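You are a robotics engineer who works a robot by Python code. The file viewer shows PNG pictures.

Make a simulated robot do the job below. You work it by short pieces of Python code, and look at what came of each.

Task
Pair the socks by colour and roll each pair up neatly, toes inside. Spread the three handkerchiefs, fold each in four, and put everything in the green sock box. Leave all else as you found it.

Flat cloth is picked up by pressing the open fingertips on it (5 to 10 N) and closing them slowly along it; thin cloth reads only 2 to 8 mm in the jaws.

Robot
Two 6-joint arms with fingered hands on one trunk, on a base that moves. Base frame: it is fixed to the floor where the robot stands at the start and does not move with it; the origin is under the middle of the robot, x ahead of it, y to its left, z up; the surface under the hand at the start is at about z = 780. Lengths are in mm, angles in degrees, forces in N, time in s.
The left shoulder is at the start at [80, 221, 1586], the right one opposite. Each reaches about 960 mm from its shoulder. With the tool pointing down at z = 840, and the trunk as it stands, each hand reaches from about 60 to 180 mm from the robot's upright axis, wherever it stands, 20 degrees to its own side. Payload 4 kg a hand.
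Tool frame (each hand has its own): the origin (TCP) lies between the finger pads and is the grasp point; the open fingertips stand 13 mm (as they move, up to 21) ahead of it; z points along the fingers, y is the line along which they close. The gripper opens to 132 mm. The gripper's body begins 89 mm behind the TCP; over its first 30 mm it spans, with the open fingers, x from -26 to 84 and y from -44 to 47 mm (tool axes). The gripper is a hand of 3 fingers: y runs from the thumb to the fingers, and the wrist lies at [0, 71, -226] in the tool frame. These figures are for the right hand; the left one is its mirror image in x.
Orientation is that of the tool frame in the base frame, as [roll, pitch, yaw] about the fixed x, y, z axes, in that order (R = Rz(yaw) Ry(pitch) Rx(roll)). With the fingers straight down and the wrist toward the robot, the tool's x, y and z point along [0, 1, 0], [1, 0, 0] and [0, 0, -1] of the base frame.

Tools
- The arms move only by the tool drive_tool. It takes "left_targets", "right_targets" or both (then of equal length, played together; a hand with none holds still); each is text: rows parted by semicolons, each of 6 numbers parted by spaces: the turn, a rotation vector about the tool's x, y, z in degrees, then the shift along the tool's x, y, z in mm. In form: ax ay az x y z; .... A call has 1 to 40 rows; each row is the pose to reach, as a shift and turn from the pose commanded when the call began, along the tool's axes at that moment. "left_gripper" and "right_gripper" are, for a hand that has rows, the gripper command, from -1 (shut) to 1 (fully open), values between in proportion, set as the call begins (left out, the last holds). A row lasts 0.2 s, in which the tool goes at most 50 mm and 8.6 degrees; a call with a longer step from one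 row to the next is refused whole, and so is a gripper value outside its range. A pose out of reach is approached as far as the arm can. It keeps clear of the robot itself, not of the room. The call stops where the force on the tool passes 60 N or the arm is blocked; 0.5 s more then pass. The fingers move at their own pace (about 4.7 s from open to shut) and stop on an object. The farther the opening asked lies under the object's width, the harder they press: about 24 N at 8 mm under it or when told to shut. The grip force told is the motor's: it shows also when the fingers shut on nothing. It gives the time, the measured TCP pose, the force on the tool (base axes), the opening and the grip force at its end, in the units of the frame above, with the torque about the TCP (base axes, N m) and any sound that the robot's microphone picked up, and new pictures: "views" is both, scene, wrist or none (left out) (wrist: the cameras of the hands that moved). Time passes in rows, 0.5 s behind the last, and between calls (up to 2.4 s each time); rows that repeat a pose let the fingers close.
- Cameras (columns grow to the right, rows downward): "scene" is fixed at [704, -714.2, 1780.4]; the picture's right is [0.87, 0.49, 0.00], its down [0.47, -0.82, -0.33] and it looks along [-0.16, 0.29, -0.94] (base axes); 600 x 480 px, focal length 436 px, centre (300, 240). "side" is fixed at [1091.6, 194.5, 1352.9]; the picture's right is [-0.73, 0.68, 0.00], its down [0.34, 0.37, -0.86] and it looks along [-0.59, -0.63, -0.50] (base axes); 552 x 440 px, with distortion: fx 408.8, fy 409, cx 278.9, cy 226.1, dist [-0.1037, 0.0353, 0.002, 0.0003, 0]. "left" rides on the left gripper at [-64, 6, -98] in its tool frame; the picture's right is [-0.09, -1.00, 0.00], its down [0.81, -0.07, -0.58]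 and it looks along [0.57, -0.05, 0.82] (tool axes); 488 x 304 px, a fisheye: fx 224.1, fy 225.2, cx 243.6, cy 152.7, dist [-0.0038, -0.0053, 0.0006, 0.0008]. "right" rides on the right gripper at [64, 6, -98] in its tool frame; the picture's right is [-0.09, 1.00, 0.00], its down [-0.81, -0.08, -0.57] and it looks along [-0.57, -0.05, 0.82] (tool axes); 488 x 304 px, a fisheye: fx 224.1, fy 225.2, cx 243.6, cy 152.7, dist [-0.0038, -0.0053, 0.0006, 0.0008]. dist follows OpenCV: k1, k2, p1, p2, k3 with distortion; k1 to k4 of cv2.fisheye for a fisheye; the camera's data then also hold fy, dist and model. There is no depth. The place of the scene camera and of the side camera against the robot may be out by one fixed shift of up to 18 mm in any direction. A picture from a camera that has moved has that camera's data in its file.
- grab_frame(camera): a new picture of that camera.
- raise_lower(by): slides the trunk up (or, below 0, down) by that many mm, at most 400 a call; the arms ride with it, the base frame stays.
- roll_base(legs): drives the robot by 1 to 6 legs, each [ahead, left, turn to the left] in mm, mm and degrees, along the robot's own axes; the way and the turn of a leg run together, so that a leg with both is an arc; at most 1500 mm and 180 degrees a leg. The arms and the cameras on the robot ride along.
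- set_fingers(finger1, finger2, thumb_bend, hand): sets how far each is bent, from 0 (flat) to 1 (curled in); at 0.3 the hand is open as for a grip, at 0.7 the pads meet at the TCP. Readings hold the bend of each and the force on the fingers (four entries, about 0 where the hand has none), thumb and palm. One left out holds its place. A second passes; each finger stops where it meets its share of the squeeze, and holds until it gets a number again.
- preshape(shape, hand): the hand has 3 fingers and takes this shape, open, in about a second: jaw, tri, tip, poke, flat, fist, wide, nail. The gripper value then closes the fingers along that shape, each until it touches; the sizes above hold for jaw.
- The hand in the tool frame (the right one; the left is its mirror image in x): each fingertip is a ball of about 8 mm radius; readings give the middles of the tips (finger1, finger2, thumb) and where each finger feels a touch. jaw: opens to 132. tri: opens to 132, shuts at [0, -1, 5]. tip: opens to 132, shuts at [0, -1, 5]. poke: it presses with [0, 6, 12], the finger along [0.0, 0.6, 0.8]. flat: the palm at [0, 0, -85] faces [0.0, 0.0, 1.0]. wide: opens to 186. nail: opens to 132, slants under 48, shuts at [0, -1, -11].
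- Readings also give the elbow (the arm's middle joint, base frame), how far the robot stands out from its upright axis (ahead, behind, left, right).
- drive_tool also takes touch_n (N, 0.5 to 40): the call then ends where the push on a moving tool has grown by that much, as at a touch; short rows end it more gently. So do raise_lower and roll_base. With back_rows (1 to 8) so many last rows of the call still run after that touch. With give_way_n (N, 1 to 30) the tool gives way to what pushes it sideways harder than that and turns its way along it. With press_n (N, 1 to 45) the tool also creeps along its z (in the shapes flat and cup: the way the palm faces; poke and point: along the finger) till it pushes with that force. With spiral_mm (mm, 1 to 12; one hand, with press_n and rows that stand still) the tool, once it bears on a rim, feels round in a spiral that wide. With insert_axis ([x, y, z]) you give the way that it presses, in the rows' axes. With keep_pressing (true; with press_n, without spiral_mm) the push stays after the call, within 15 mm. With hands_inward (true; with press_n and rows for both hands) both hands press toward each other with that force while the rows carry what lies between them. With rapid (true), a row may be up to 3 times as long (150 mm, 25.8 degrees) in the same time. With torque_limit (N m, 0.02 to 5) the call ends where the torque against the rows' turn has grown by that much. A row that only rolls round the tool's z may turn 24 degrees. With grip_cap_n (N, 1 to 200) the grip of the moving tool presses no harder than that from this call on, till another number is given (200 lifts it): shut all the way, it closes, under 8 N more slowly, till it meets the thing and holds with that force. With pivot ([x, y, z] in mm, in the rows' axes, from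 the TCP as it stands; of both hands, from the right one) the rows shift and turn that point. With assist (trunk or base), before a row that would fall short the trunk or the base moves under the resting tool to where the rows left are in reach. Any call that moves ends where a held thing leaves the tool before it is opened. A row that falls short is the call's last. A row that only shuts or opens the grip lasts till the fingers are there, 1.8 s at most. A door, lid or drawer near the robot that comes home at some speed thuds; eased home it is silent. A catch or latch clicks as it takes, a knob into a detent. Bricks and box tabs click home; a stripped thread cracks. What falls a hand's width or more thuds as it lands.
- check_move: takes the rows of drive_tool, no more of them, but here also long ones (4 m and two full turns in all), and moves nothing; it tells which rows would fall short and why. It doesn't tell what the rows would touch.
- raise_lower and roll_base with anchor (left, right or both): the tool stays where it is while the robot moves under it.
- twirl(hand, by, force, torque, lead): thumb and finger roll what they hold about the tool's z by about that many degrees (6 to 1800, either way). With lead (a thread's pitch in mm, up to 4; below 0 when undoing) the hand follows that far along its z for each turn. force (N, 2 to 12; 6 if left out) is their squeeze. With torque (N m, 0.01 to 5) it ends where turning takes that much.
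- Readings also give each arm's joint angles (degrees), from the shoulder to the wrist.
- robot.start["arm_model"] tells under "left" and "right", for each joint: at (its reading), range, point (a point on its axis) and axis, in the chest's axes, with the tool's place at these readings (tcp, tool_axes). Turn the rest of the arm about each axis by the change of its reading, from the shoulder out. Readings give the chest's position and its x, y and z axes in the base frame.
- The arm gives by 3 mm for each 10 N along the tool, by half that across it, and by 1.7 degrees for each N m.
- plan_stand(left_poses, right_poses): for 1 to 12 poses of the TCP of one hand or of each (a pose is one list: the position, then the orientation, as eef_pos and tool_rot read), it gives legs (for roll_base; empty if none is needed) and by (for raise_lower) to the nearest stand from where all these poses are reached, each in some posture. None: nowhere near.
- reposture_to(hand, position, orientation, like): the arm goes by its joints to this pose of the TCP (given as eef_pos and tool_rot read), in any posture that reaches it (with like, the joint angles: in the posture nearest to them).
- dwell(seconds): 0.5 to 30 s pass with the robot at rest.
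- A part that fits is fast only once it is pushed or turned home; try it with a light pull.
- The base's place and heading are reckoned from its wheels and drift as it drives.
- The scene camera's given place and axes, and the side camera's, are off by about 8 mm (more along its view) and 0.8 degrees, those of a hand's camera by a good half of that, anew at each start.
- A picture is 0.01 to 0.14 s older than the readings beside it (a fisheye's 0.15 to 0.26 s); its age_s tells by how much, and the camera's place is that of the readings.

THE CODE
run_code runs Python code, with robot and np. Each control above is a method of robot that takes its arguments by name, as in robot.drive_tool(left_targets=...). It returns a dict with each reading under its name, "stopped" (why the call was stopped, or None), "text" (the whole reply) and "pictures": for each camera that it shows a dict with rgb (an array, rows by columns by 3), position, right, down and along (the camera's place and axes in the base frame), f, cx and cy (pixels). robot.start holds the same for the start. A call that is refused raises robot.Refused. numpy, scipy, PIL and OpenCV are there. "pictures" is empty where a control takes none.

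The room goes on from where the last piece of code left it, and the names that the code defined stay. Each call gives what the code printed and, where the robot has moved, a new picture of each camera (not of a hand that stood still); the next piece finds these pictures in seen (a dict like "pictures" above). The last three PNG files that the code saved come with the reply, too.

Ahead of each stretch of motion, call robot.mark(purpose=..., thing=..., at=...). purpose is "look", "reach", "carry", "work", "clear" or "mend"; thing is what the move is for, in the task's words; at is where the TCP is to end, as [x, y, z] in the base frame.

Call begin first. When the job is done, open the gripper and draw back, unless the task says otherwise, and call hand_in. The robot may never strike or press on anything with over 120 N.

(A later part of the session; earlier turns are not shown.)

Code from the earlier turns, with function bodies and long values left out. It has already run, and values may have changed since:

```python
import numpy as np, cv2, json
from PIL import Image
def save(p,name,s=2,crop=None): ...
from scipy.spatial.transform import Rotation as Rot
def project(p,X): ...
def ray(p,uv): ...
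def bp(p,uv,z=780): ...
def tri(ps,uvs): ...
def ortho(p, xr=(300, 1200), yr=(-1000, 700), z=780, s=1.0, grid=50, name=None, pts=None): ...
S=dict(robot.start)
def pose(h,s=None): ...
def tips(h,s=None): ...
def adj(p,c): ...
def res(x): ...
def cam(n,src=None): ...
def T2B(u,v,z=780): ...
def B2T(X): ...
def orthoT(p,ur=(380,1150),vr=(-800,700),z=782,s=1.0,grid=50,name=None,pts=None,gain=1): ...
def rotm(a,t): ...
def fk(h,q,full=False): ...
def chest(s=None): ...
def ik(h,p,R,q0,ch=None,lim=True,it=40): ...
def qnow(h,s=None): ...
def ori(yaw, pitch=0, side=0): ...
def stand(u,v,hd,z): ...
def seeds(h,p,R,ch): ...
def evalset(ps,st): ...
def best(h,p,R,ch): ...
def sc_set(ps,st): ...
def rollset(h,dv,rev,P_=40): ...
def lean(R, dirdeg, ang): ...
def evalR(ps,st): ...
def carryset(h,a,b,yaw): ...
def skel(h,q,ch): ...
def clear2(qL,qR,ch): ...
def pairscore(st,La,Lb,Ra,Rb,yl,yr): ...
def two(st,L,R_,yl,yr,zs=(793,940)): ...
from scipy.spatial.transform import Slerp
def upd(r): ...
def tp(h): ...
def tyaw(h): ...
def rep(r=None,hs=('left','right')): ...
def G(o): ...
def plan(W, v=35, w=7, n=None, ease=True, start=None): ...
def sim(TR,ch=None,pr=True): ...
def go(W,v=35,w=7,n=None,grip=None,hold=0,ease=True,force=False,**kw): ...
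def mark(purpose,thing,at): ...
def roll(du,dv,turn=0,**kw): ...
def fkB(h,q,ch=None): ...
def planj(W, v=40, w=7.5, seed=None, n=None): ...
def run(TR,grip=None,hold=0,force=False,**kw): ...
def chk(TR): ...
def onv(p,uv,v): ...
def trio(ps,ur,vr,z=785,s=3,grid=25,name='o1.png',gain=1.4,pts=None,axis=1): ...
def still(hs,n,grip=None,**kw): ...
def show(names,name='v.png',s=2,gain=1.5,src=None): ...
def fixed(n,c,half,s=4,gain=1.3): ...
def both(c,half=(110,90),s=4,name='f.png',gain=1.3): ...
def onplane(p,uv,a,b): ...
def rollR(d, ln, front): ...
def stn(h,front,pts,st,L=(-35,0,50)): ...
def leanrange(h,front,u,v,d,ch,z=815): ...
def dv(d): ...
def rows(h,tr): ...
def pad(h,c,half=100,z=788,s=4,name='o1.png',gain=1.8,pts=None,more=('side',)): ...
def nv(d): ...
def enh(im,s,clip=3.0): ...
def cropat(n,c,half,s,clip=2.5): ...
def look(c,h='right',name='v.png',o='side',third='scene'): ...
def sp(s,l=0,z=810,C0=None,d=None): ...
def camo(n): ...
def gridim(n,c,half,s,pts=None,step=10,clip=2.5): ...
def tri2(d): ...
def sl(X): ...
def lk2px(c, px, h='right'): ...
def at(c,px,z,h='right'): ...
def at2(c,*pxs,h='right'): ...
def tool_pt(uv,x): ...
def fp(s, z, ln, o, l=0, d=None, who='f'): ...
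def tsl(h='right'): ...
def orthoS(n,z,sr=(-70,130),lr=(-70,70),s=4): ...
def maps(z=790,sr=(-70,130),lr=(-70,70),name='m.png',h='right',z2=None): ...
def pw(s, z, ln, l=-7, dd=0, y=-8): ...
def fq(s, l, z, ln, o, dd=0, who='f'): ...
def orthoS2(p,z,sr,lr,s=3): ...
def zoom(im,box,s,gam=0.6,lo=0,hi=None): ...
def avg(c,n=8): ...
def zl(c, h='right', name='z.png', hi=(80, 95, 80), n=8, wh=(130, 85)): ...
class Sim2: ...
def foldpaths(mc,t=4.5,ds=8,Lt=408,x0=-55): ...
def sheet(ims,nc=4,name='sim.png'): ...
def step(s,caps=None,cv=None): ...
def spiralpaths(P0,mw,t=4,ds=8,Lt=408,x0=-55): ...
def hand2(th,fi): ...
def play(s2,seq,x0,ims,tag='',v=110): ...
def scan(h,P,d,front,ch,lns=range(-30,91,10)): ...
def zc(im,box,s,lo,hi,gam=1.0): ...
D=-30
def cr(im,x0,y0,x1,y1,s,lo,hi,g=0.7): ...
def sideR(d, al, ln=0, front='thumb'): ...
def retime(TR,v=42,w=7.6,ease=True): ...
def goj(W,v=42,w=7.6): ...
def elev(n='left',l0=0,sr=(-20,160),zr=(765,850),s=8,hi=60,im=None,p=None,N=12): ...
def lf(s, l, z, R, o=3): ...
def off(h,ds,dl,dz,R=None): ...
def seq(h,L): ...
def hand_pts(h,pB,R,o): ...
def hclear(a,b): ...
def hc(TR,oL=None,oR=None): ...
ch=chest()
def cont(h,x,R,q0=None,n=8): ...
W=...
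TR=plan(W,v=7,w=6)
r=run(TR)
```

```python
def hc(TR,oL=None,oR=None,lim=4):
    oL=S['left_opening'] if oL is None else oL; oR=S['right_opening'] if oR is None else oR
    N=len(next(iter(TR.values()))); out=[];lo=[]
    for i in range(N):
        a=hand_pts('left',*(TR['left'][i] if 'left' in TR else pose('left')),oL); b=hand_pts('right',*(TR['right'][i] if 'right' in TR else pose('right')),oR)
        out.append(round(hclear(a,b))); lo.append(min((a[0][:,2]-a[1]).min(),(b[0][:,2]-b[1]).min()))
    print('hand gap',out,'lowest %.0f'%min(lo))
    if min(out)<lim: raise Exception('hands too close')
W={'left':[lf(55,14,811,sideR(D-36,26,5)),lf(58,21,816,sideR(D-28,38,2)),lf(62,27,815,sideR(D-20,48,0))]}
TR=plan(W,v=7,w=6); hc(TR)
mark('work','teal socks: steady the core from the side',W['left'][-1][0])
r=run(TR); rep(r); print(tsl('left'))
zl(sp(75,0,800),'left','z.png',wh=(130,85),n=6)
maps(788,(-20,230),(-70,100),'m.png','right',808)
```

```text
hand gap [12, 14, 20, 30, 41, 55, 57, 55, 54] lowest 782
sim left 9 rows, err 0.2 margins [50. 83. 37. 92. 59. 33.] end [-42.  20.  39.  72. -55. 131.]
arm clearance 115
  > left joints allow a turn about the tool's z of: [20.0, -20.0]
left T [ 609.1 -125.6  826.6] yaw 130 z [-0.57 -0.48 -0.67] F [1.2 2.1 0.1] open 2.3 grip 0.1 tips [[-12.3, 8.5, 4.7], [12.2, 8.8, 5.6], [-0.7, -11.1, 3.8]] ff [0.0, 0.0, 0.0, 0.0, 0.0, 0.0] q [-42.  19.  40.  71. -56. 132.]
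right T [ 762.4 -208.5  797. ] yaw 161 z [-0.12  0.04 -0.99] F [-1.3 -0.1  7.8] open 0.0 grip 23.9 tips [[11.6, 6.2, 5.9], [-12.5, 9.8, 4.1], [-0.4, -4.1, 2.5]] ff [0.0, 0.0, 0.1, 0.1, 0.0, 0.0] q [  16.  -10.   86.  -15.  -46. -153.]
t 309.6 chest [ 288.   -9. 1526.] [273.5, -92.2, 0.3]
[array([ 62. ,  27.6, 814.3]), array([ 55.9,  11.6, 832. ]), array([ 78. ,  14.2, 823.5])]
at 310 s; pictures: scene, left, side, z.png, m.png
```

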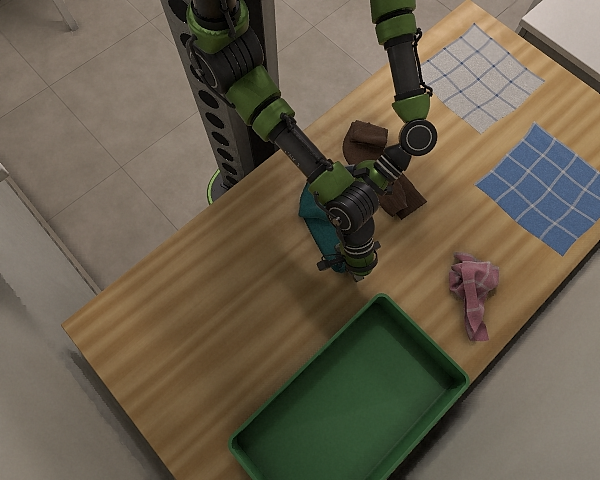

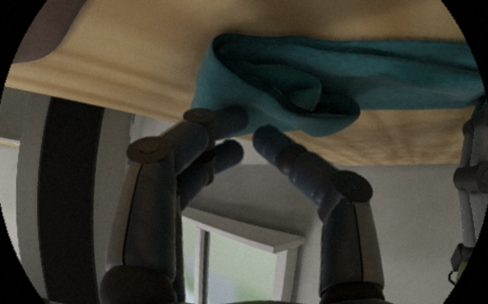

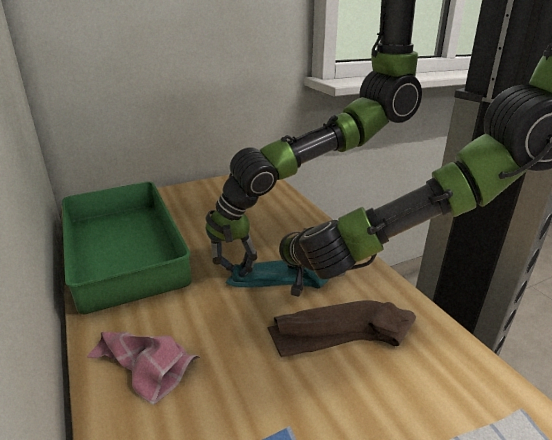

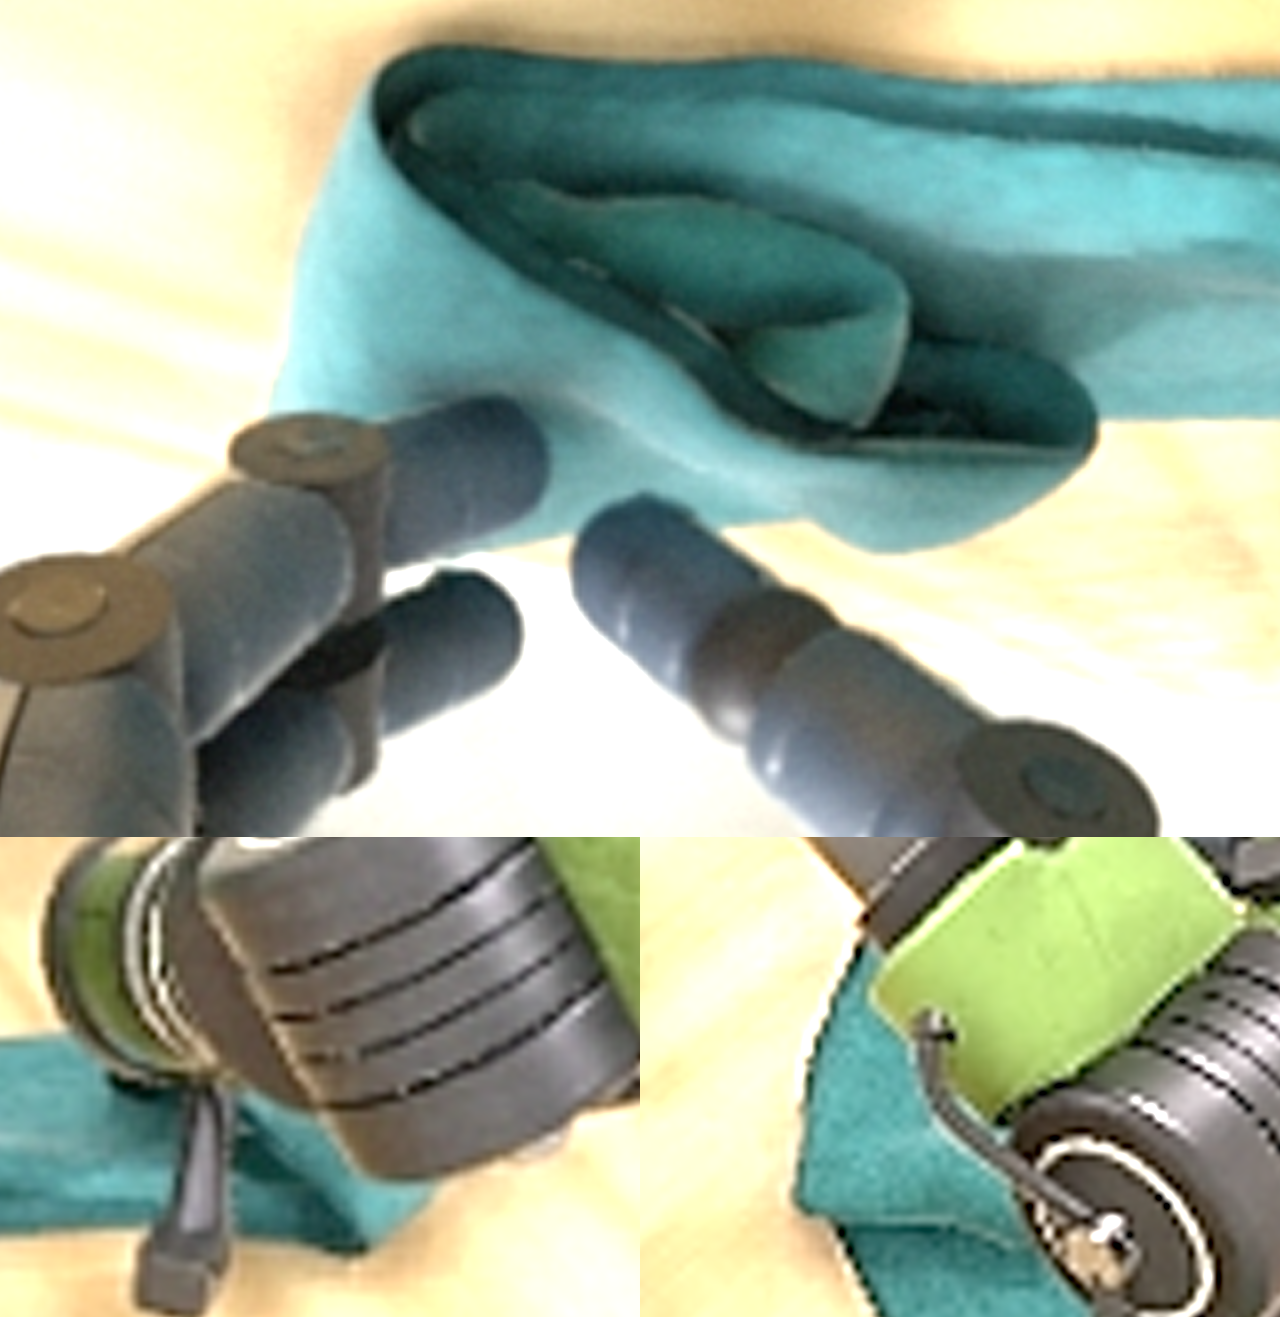

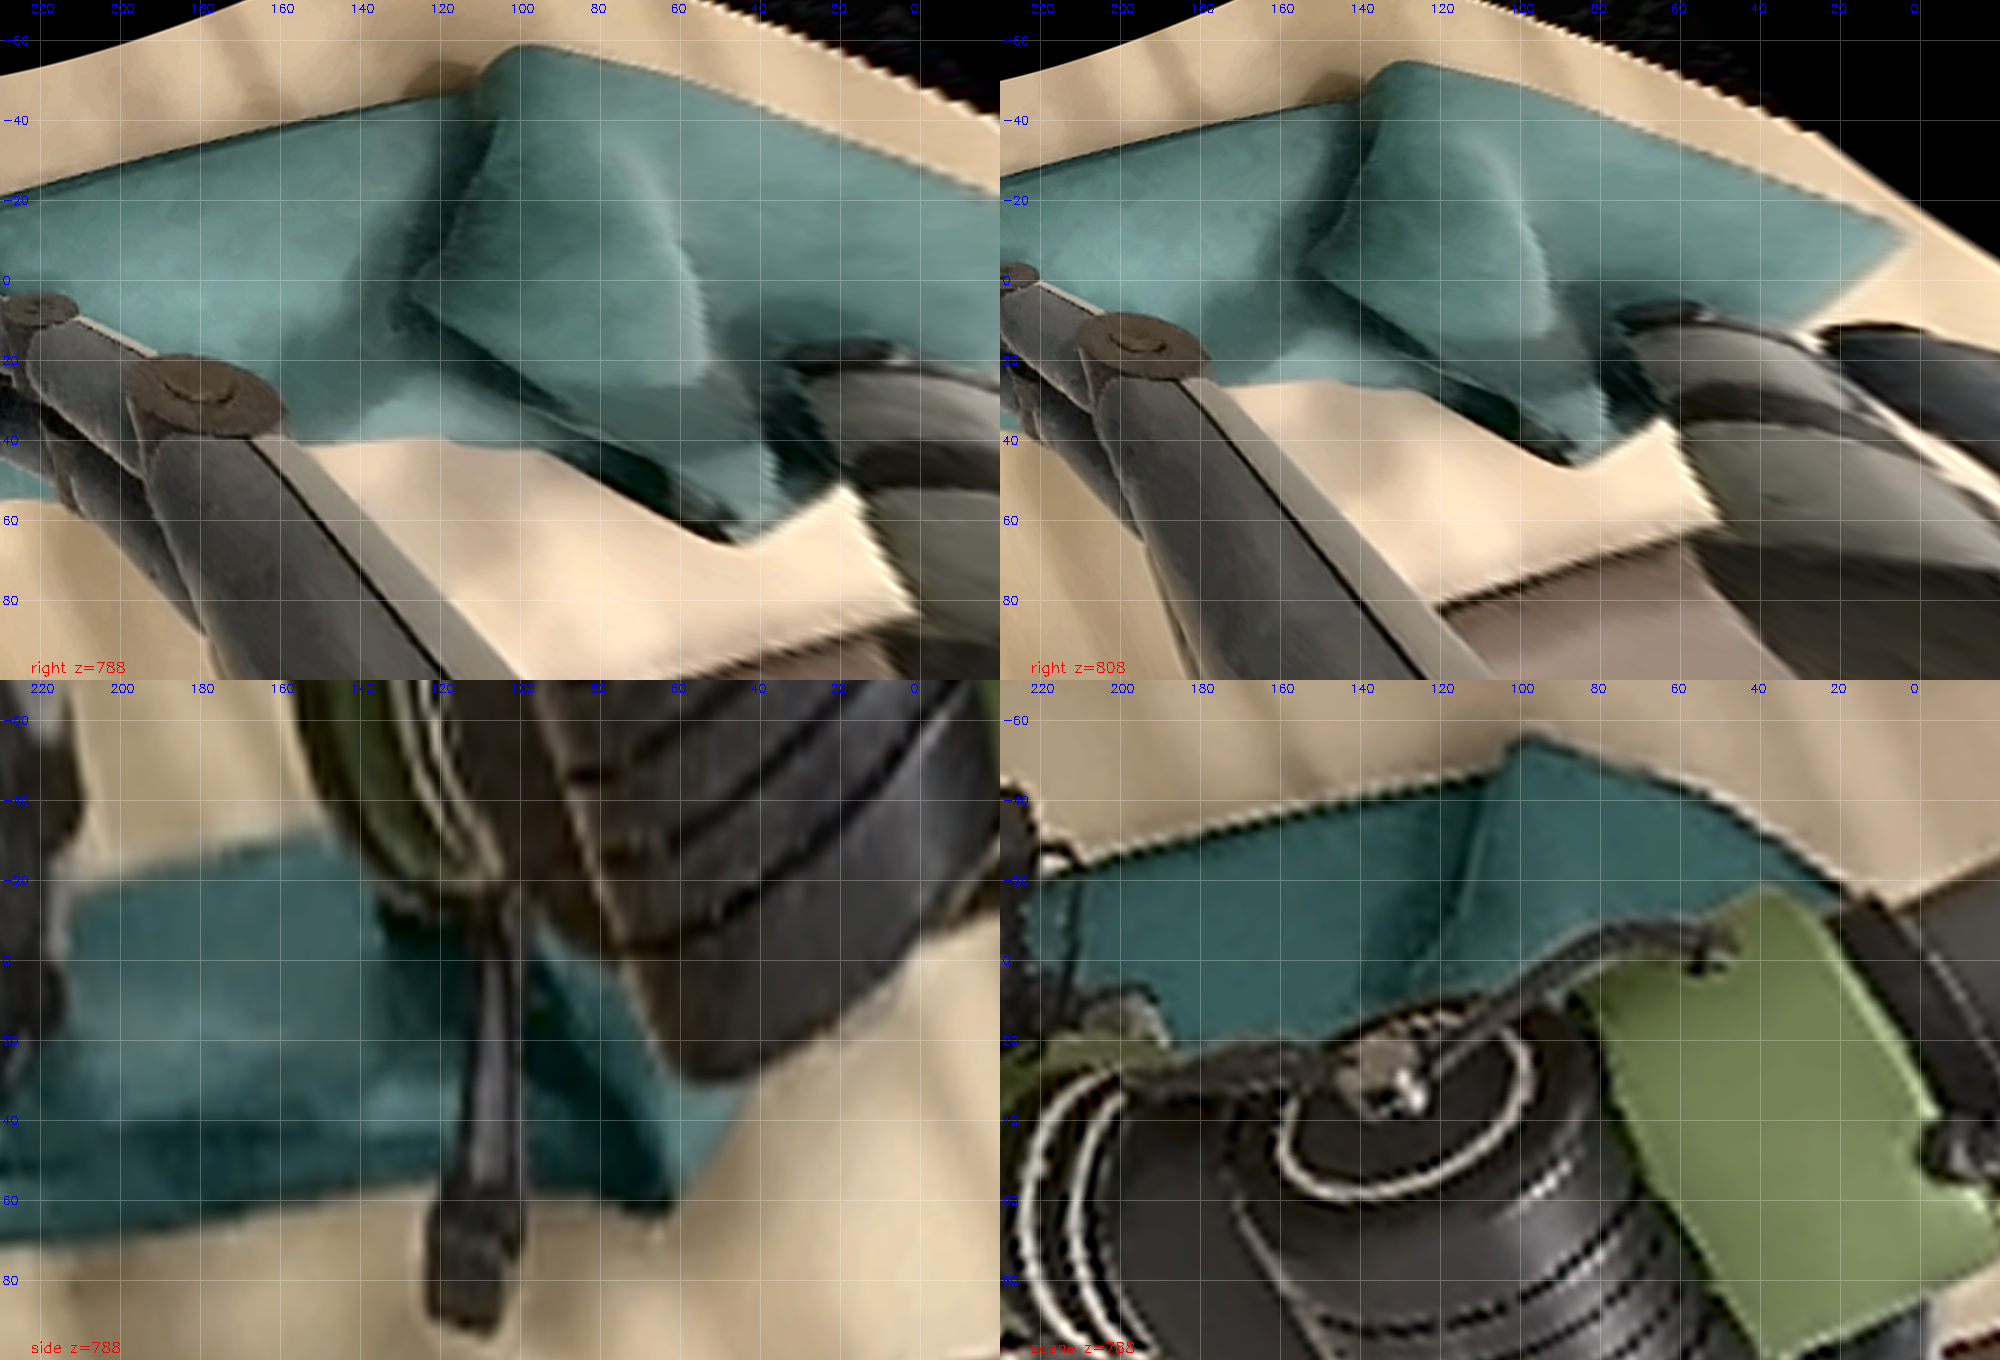

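```python
p0=robot.start['pictures']['scene']
a=enh(p0['rgb'],1,2.0)
Image.fromarray(cv2.resize(a[90:330,250:520],None,fx=5,fy=5,interpolation=cv2.INTER_CUBIC)).save('s0.png')
a=avg('left',16); b=avg('right',16)
Image.fromarray(np.vstack([cr(a,205,25,375,145,8,0,45),cr(b,340,50,488,170,8,0,50)[:, :1184].repeat(1,1) if False else np.pad(cr(b,340,50,488,170,8,0,50),((0,0),(0,176),(0,0)))])).save('z.png')
```

```text
at 310 s; pictures: s0.png, z.png
```

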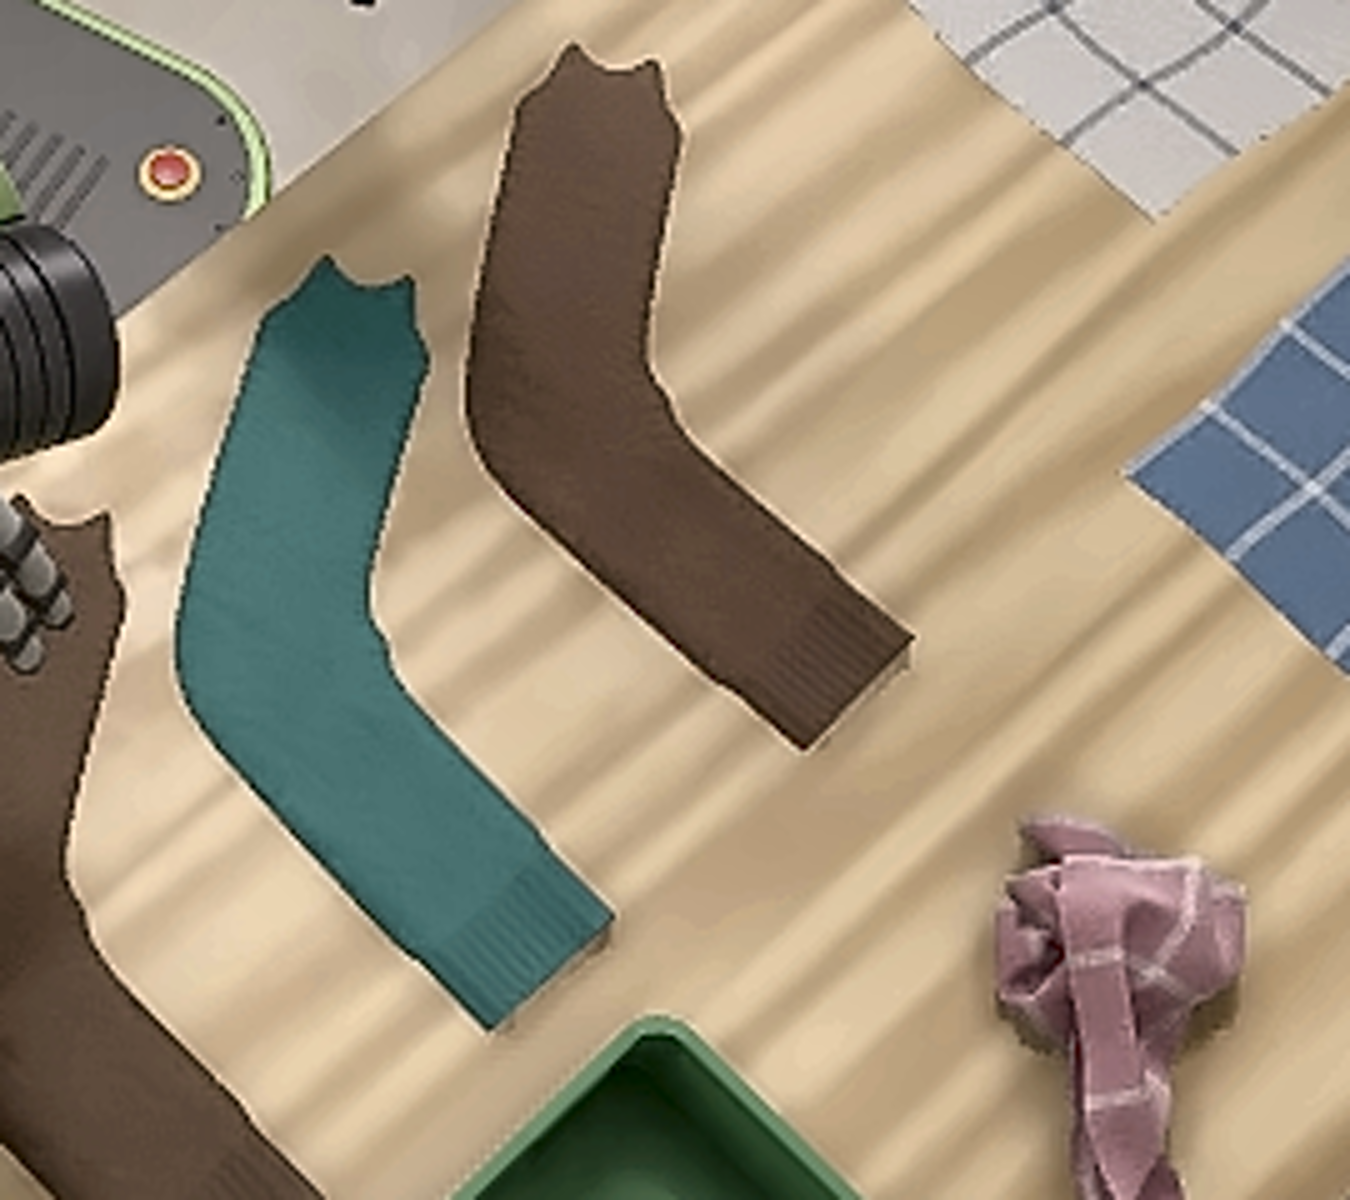

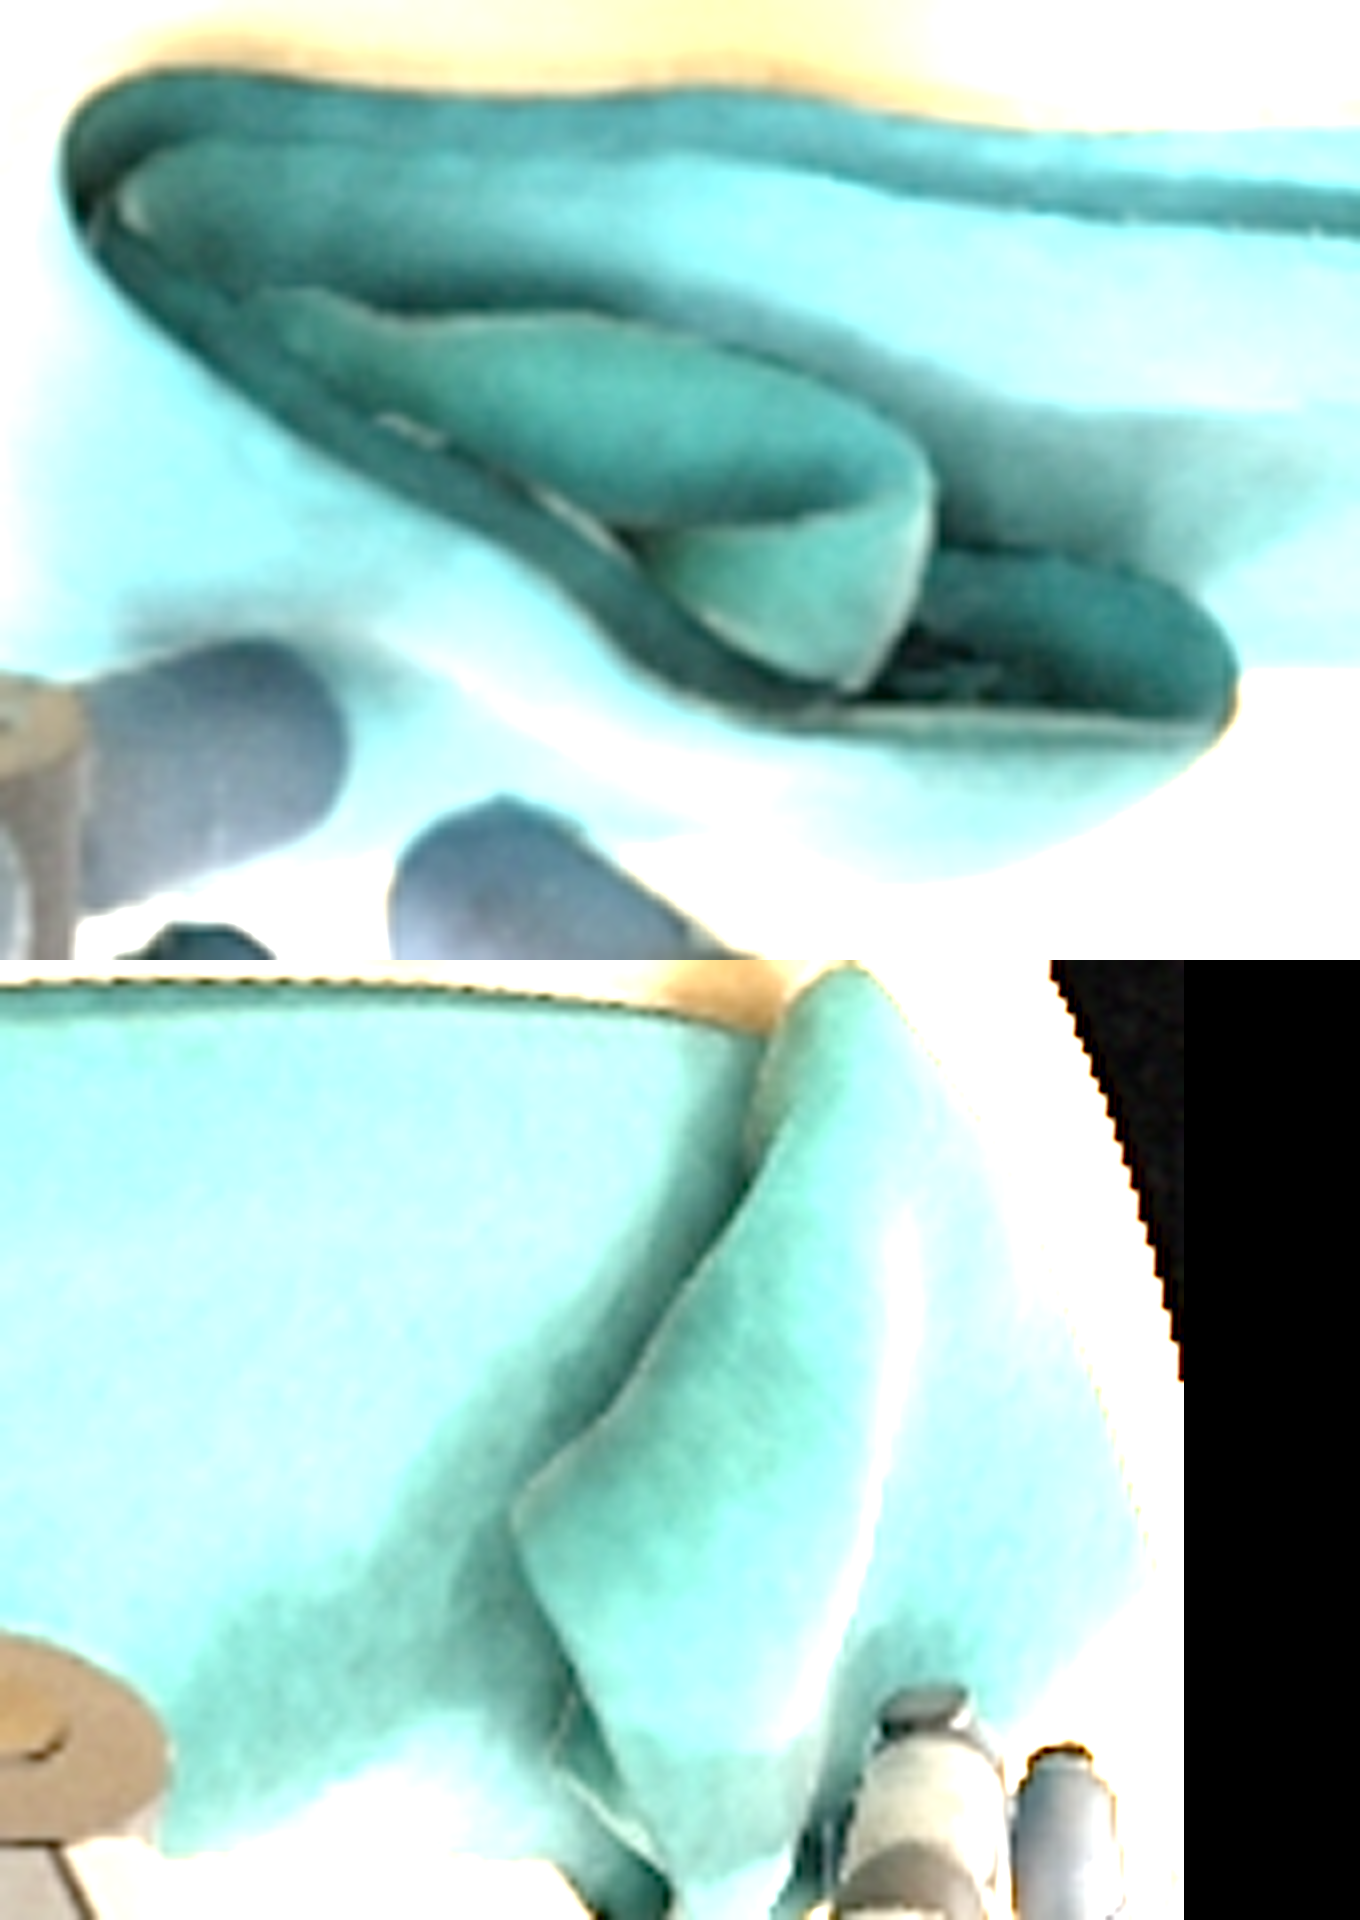

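```python
C=np.array(sp(73,-8)[:2]); D=-56; print(C,tsl('left'))
RL=sideR(D+8,46,0)
W={'left':[lf(-12,18,828,RL),lf(8,6,828,RL),lf(8,4,813,RL),lf(-25,3,810,RL),lf(-60,2,808,RL)]}
TR=plan(W,v=10,w=6); hc(TR)
mark('mend','teal socks: draw the flap back to a clean fold',W['left'][-1][0])
r=run(TR); rep(r); print(tsl('left'))
im=avg('left',8)
Image.fromarray(np.vstack([elev('left',42,(-120,60),im=im),elev('left',0,(-120,60),im=im,hi=45)])).save('e.png')
maps(788,(-130,80),(-80,90),'m.png','right',808)
```

```text
[ 598.95881651 -152.32206268] [array([-25.5,  27.2, 814.3]), array([-24. ,  10.2, 832. ]), array([ -5.2,  22.2, 823.5])]
hand gap [54, 53, 51, 47, 44, 42, 40, 41, 47, 55, 63, 71, 78, 86, 92, 96] lowest 782
sim left 16 rows, err 0.2 margins [59. 75. 34. 91. 60. 33.] end [-44.   9.  54.  68. -53. 138.]
arm clearance 130
  > left joints allow a turn about the tool's z of: [40.0, -20.0]
left T [ 569.7 -112.6  820.1] yaw 132 z [-0.54 -0.48 -0.69] F [ 1.7  2.3 -0.2] open 2.6 grip 0.1 tips [[-12.0, 10.2, 5.3], [12.2, 8.8, 5.6], [-0.7, -11.1, 3.8]] ff [0.0, 0.1, 0.0, 0.0, 0.0, 0.0] q [-44.   9.  55.  69. -53. 138.]
right T [ 762.3 -208.5  797.1] yaw 161 z [-0.12  0.04 -0.99] F [-1.3 -0.3  7.5] open 0.0 grip 23.8 tips [[11.6, 6.2, 5.9], [-11.5, 8.6, 5.0], [-0.4, -4.1, 2.5]] ff [0.0, 0.1, 0.0, 0.1, 0.1, 0.0] q [  16.  -10.   86.  -15.  -46. -153.]
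t 313.3 chest [ 288.   -9. 1526.] [273.5, -92.2, 0.3]
[array([-60. ,   0.9, 807.7]), array([-56.3, -15.6, 825.1]), array([-37.9,  -2.8, 817. ])]
at 314 s; pictures: scene, left, side, e.png, m.png
```

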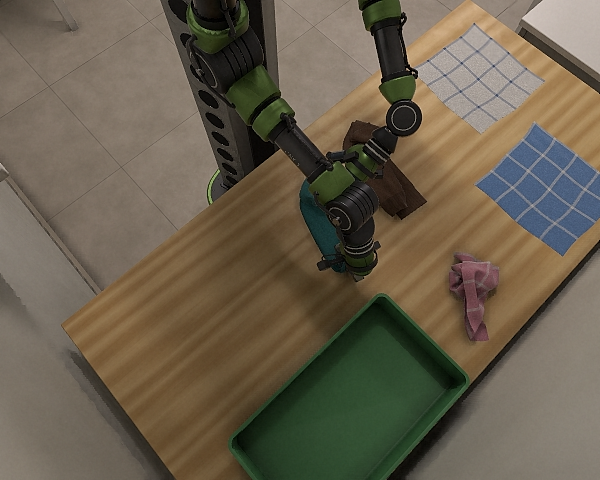

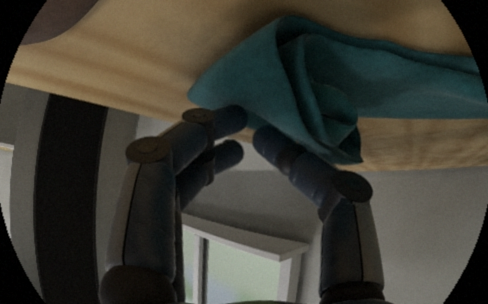

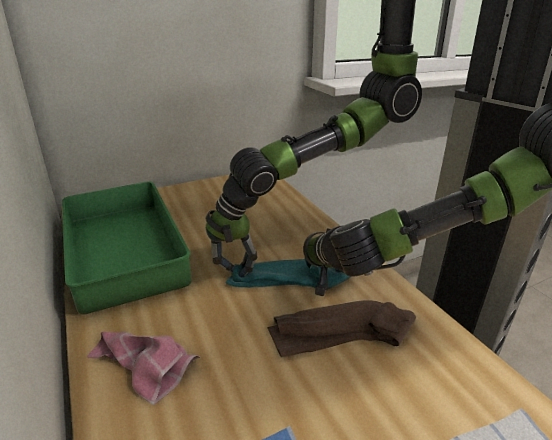

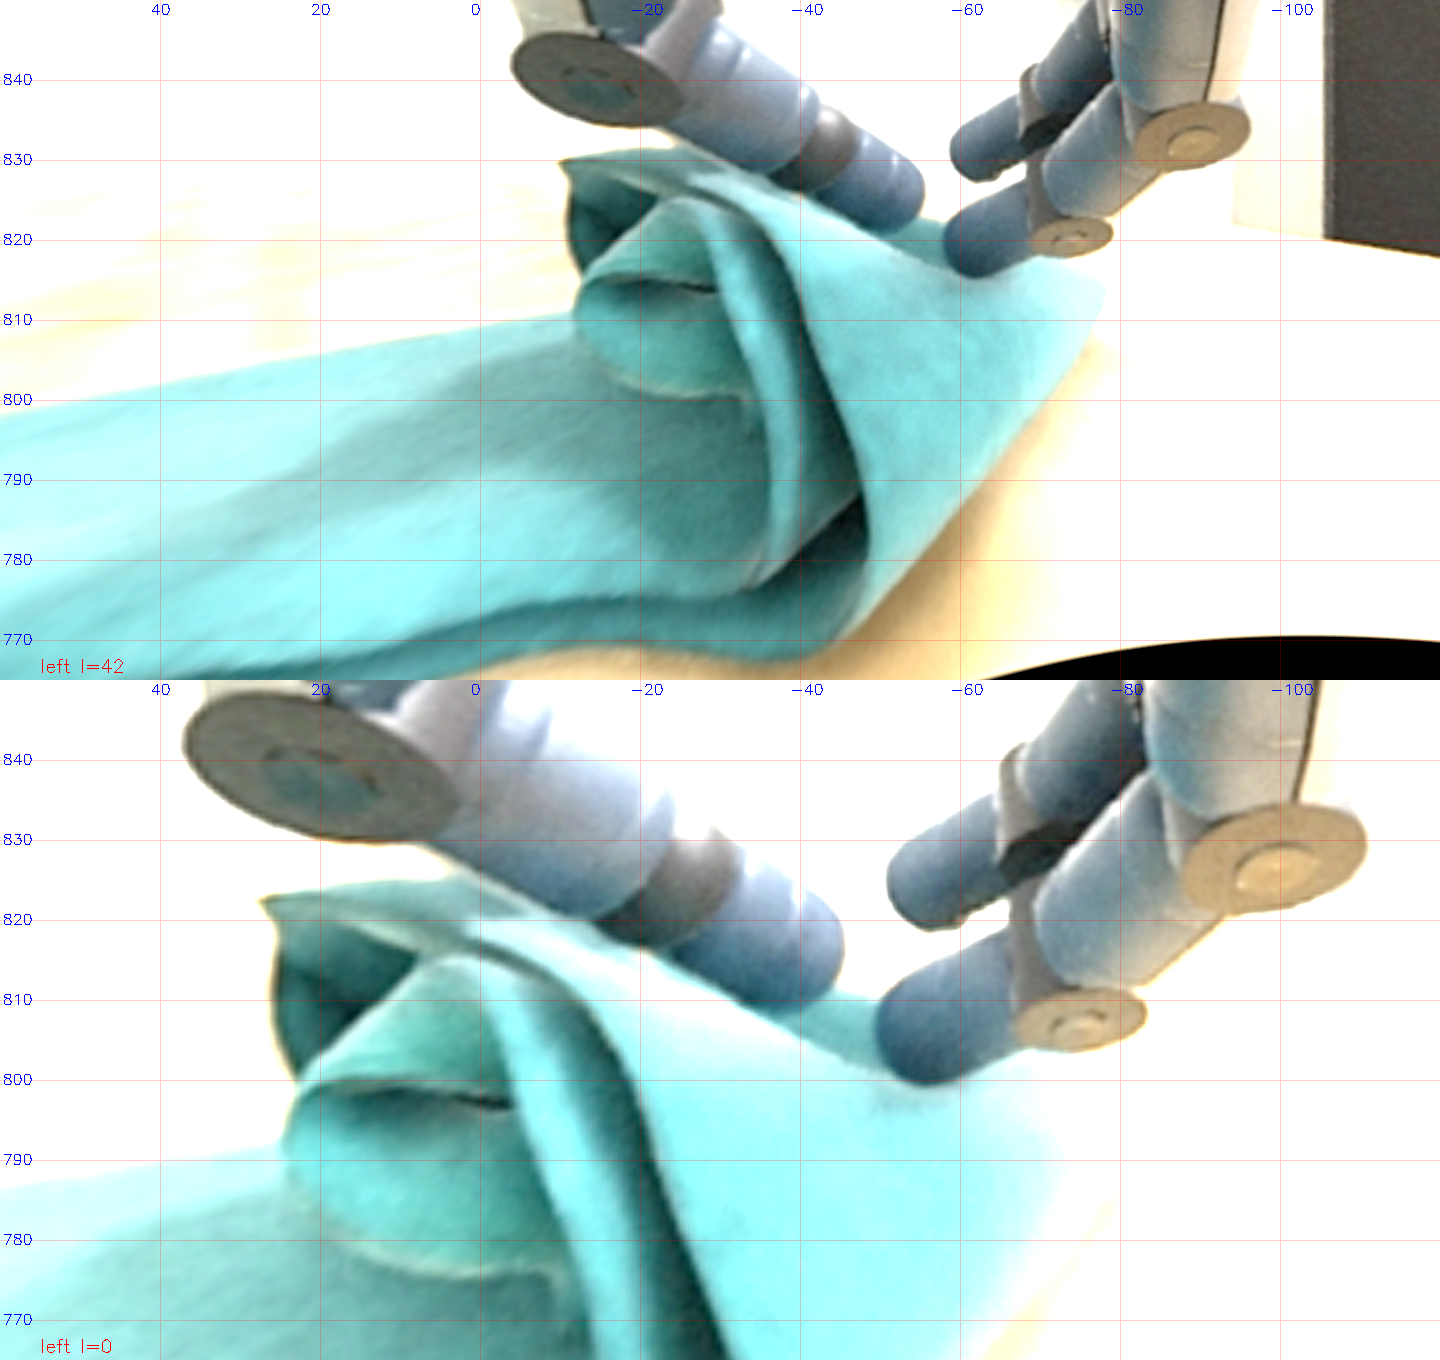

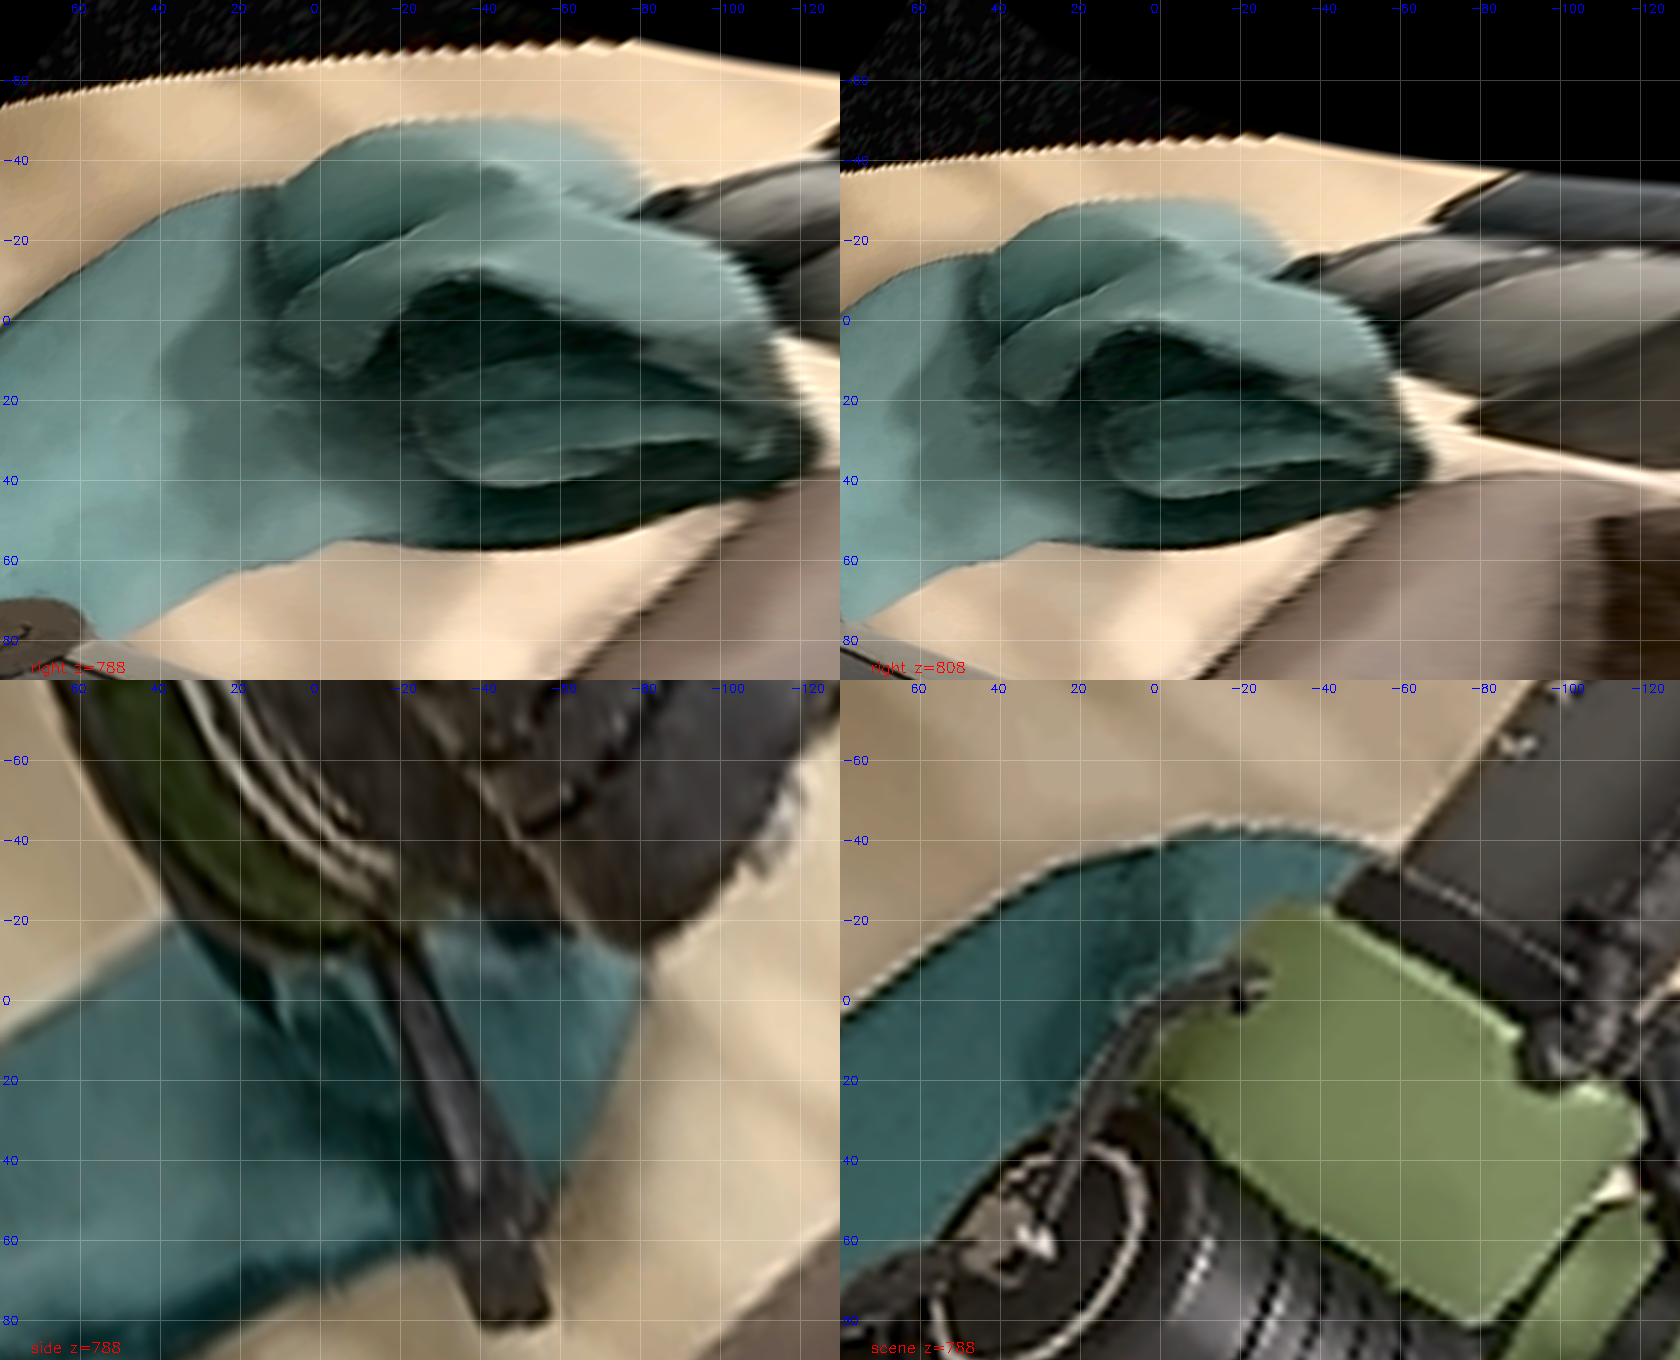

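```python
W={'left':[lf(-72,4,818,RL),lf(-66,14,850,RL),lf(-20,24,862,RL),lf(18,26,850,RL)]}
TR=plan(W,v=20,w=6); hc(TR)
mark('mend','teal socks: open the spoilt core',W['left'][-1][0])
r=run(TR); rep(r,['left']); print(tsl('left'))
zl(sp(-60,10,795),'left','z.png',wh=(130,85),n=6)
maps(788,(-200,40),(-80,90),'m.png','left',808)
```

```text
hand gap [103, 107, 97, 87, 70, 52, 40, 31, 26] lowest 782
sim left 9 rows, err 0.2 margins [61. 71. 44. 97. 56. 24.] end [-46.  21.  46.  67. -53. 142.]
arm clearance 114
  > left joints allow a turn about the tool's z of: [30.0, -10.0]
left T [ 633.2 -163.4  862.3] yaw 132 z [-0.54 -0.48 -0.69] F [ 1.2  2.1 -0.1] open 2.6 grip 0.1 tips [[-12.0, 10.2, 5.3], [12.2, 8.8, 5.6], [-0.7, -11.1, 3.8]] ff [0.1, 0.0, 0.0, 0.0, 0.1, 0.1] q [-46.  20.  47.  66. -53. 143.]
t 316.2 chest [ 288.  -10. 1526.] [273.5, -92.2, 0.3]
[array([ 17.6,  25.2, 850. ]), array([ 21.4,   8.5, 867.2]), array([ 39.7,  21.5, 859.1])]
at 316 s; pictures: scene, left, side, z.png, m.png
```

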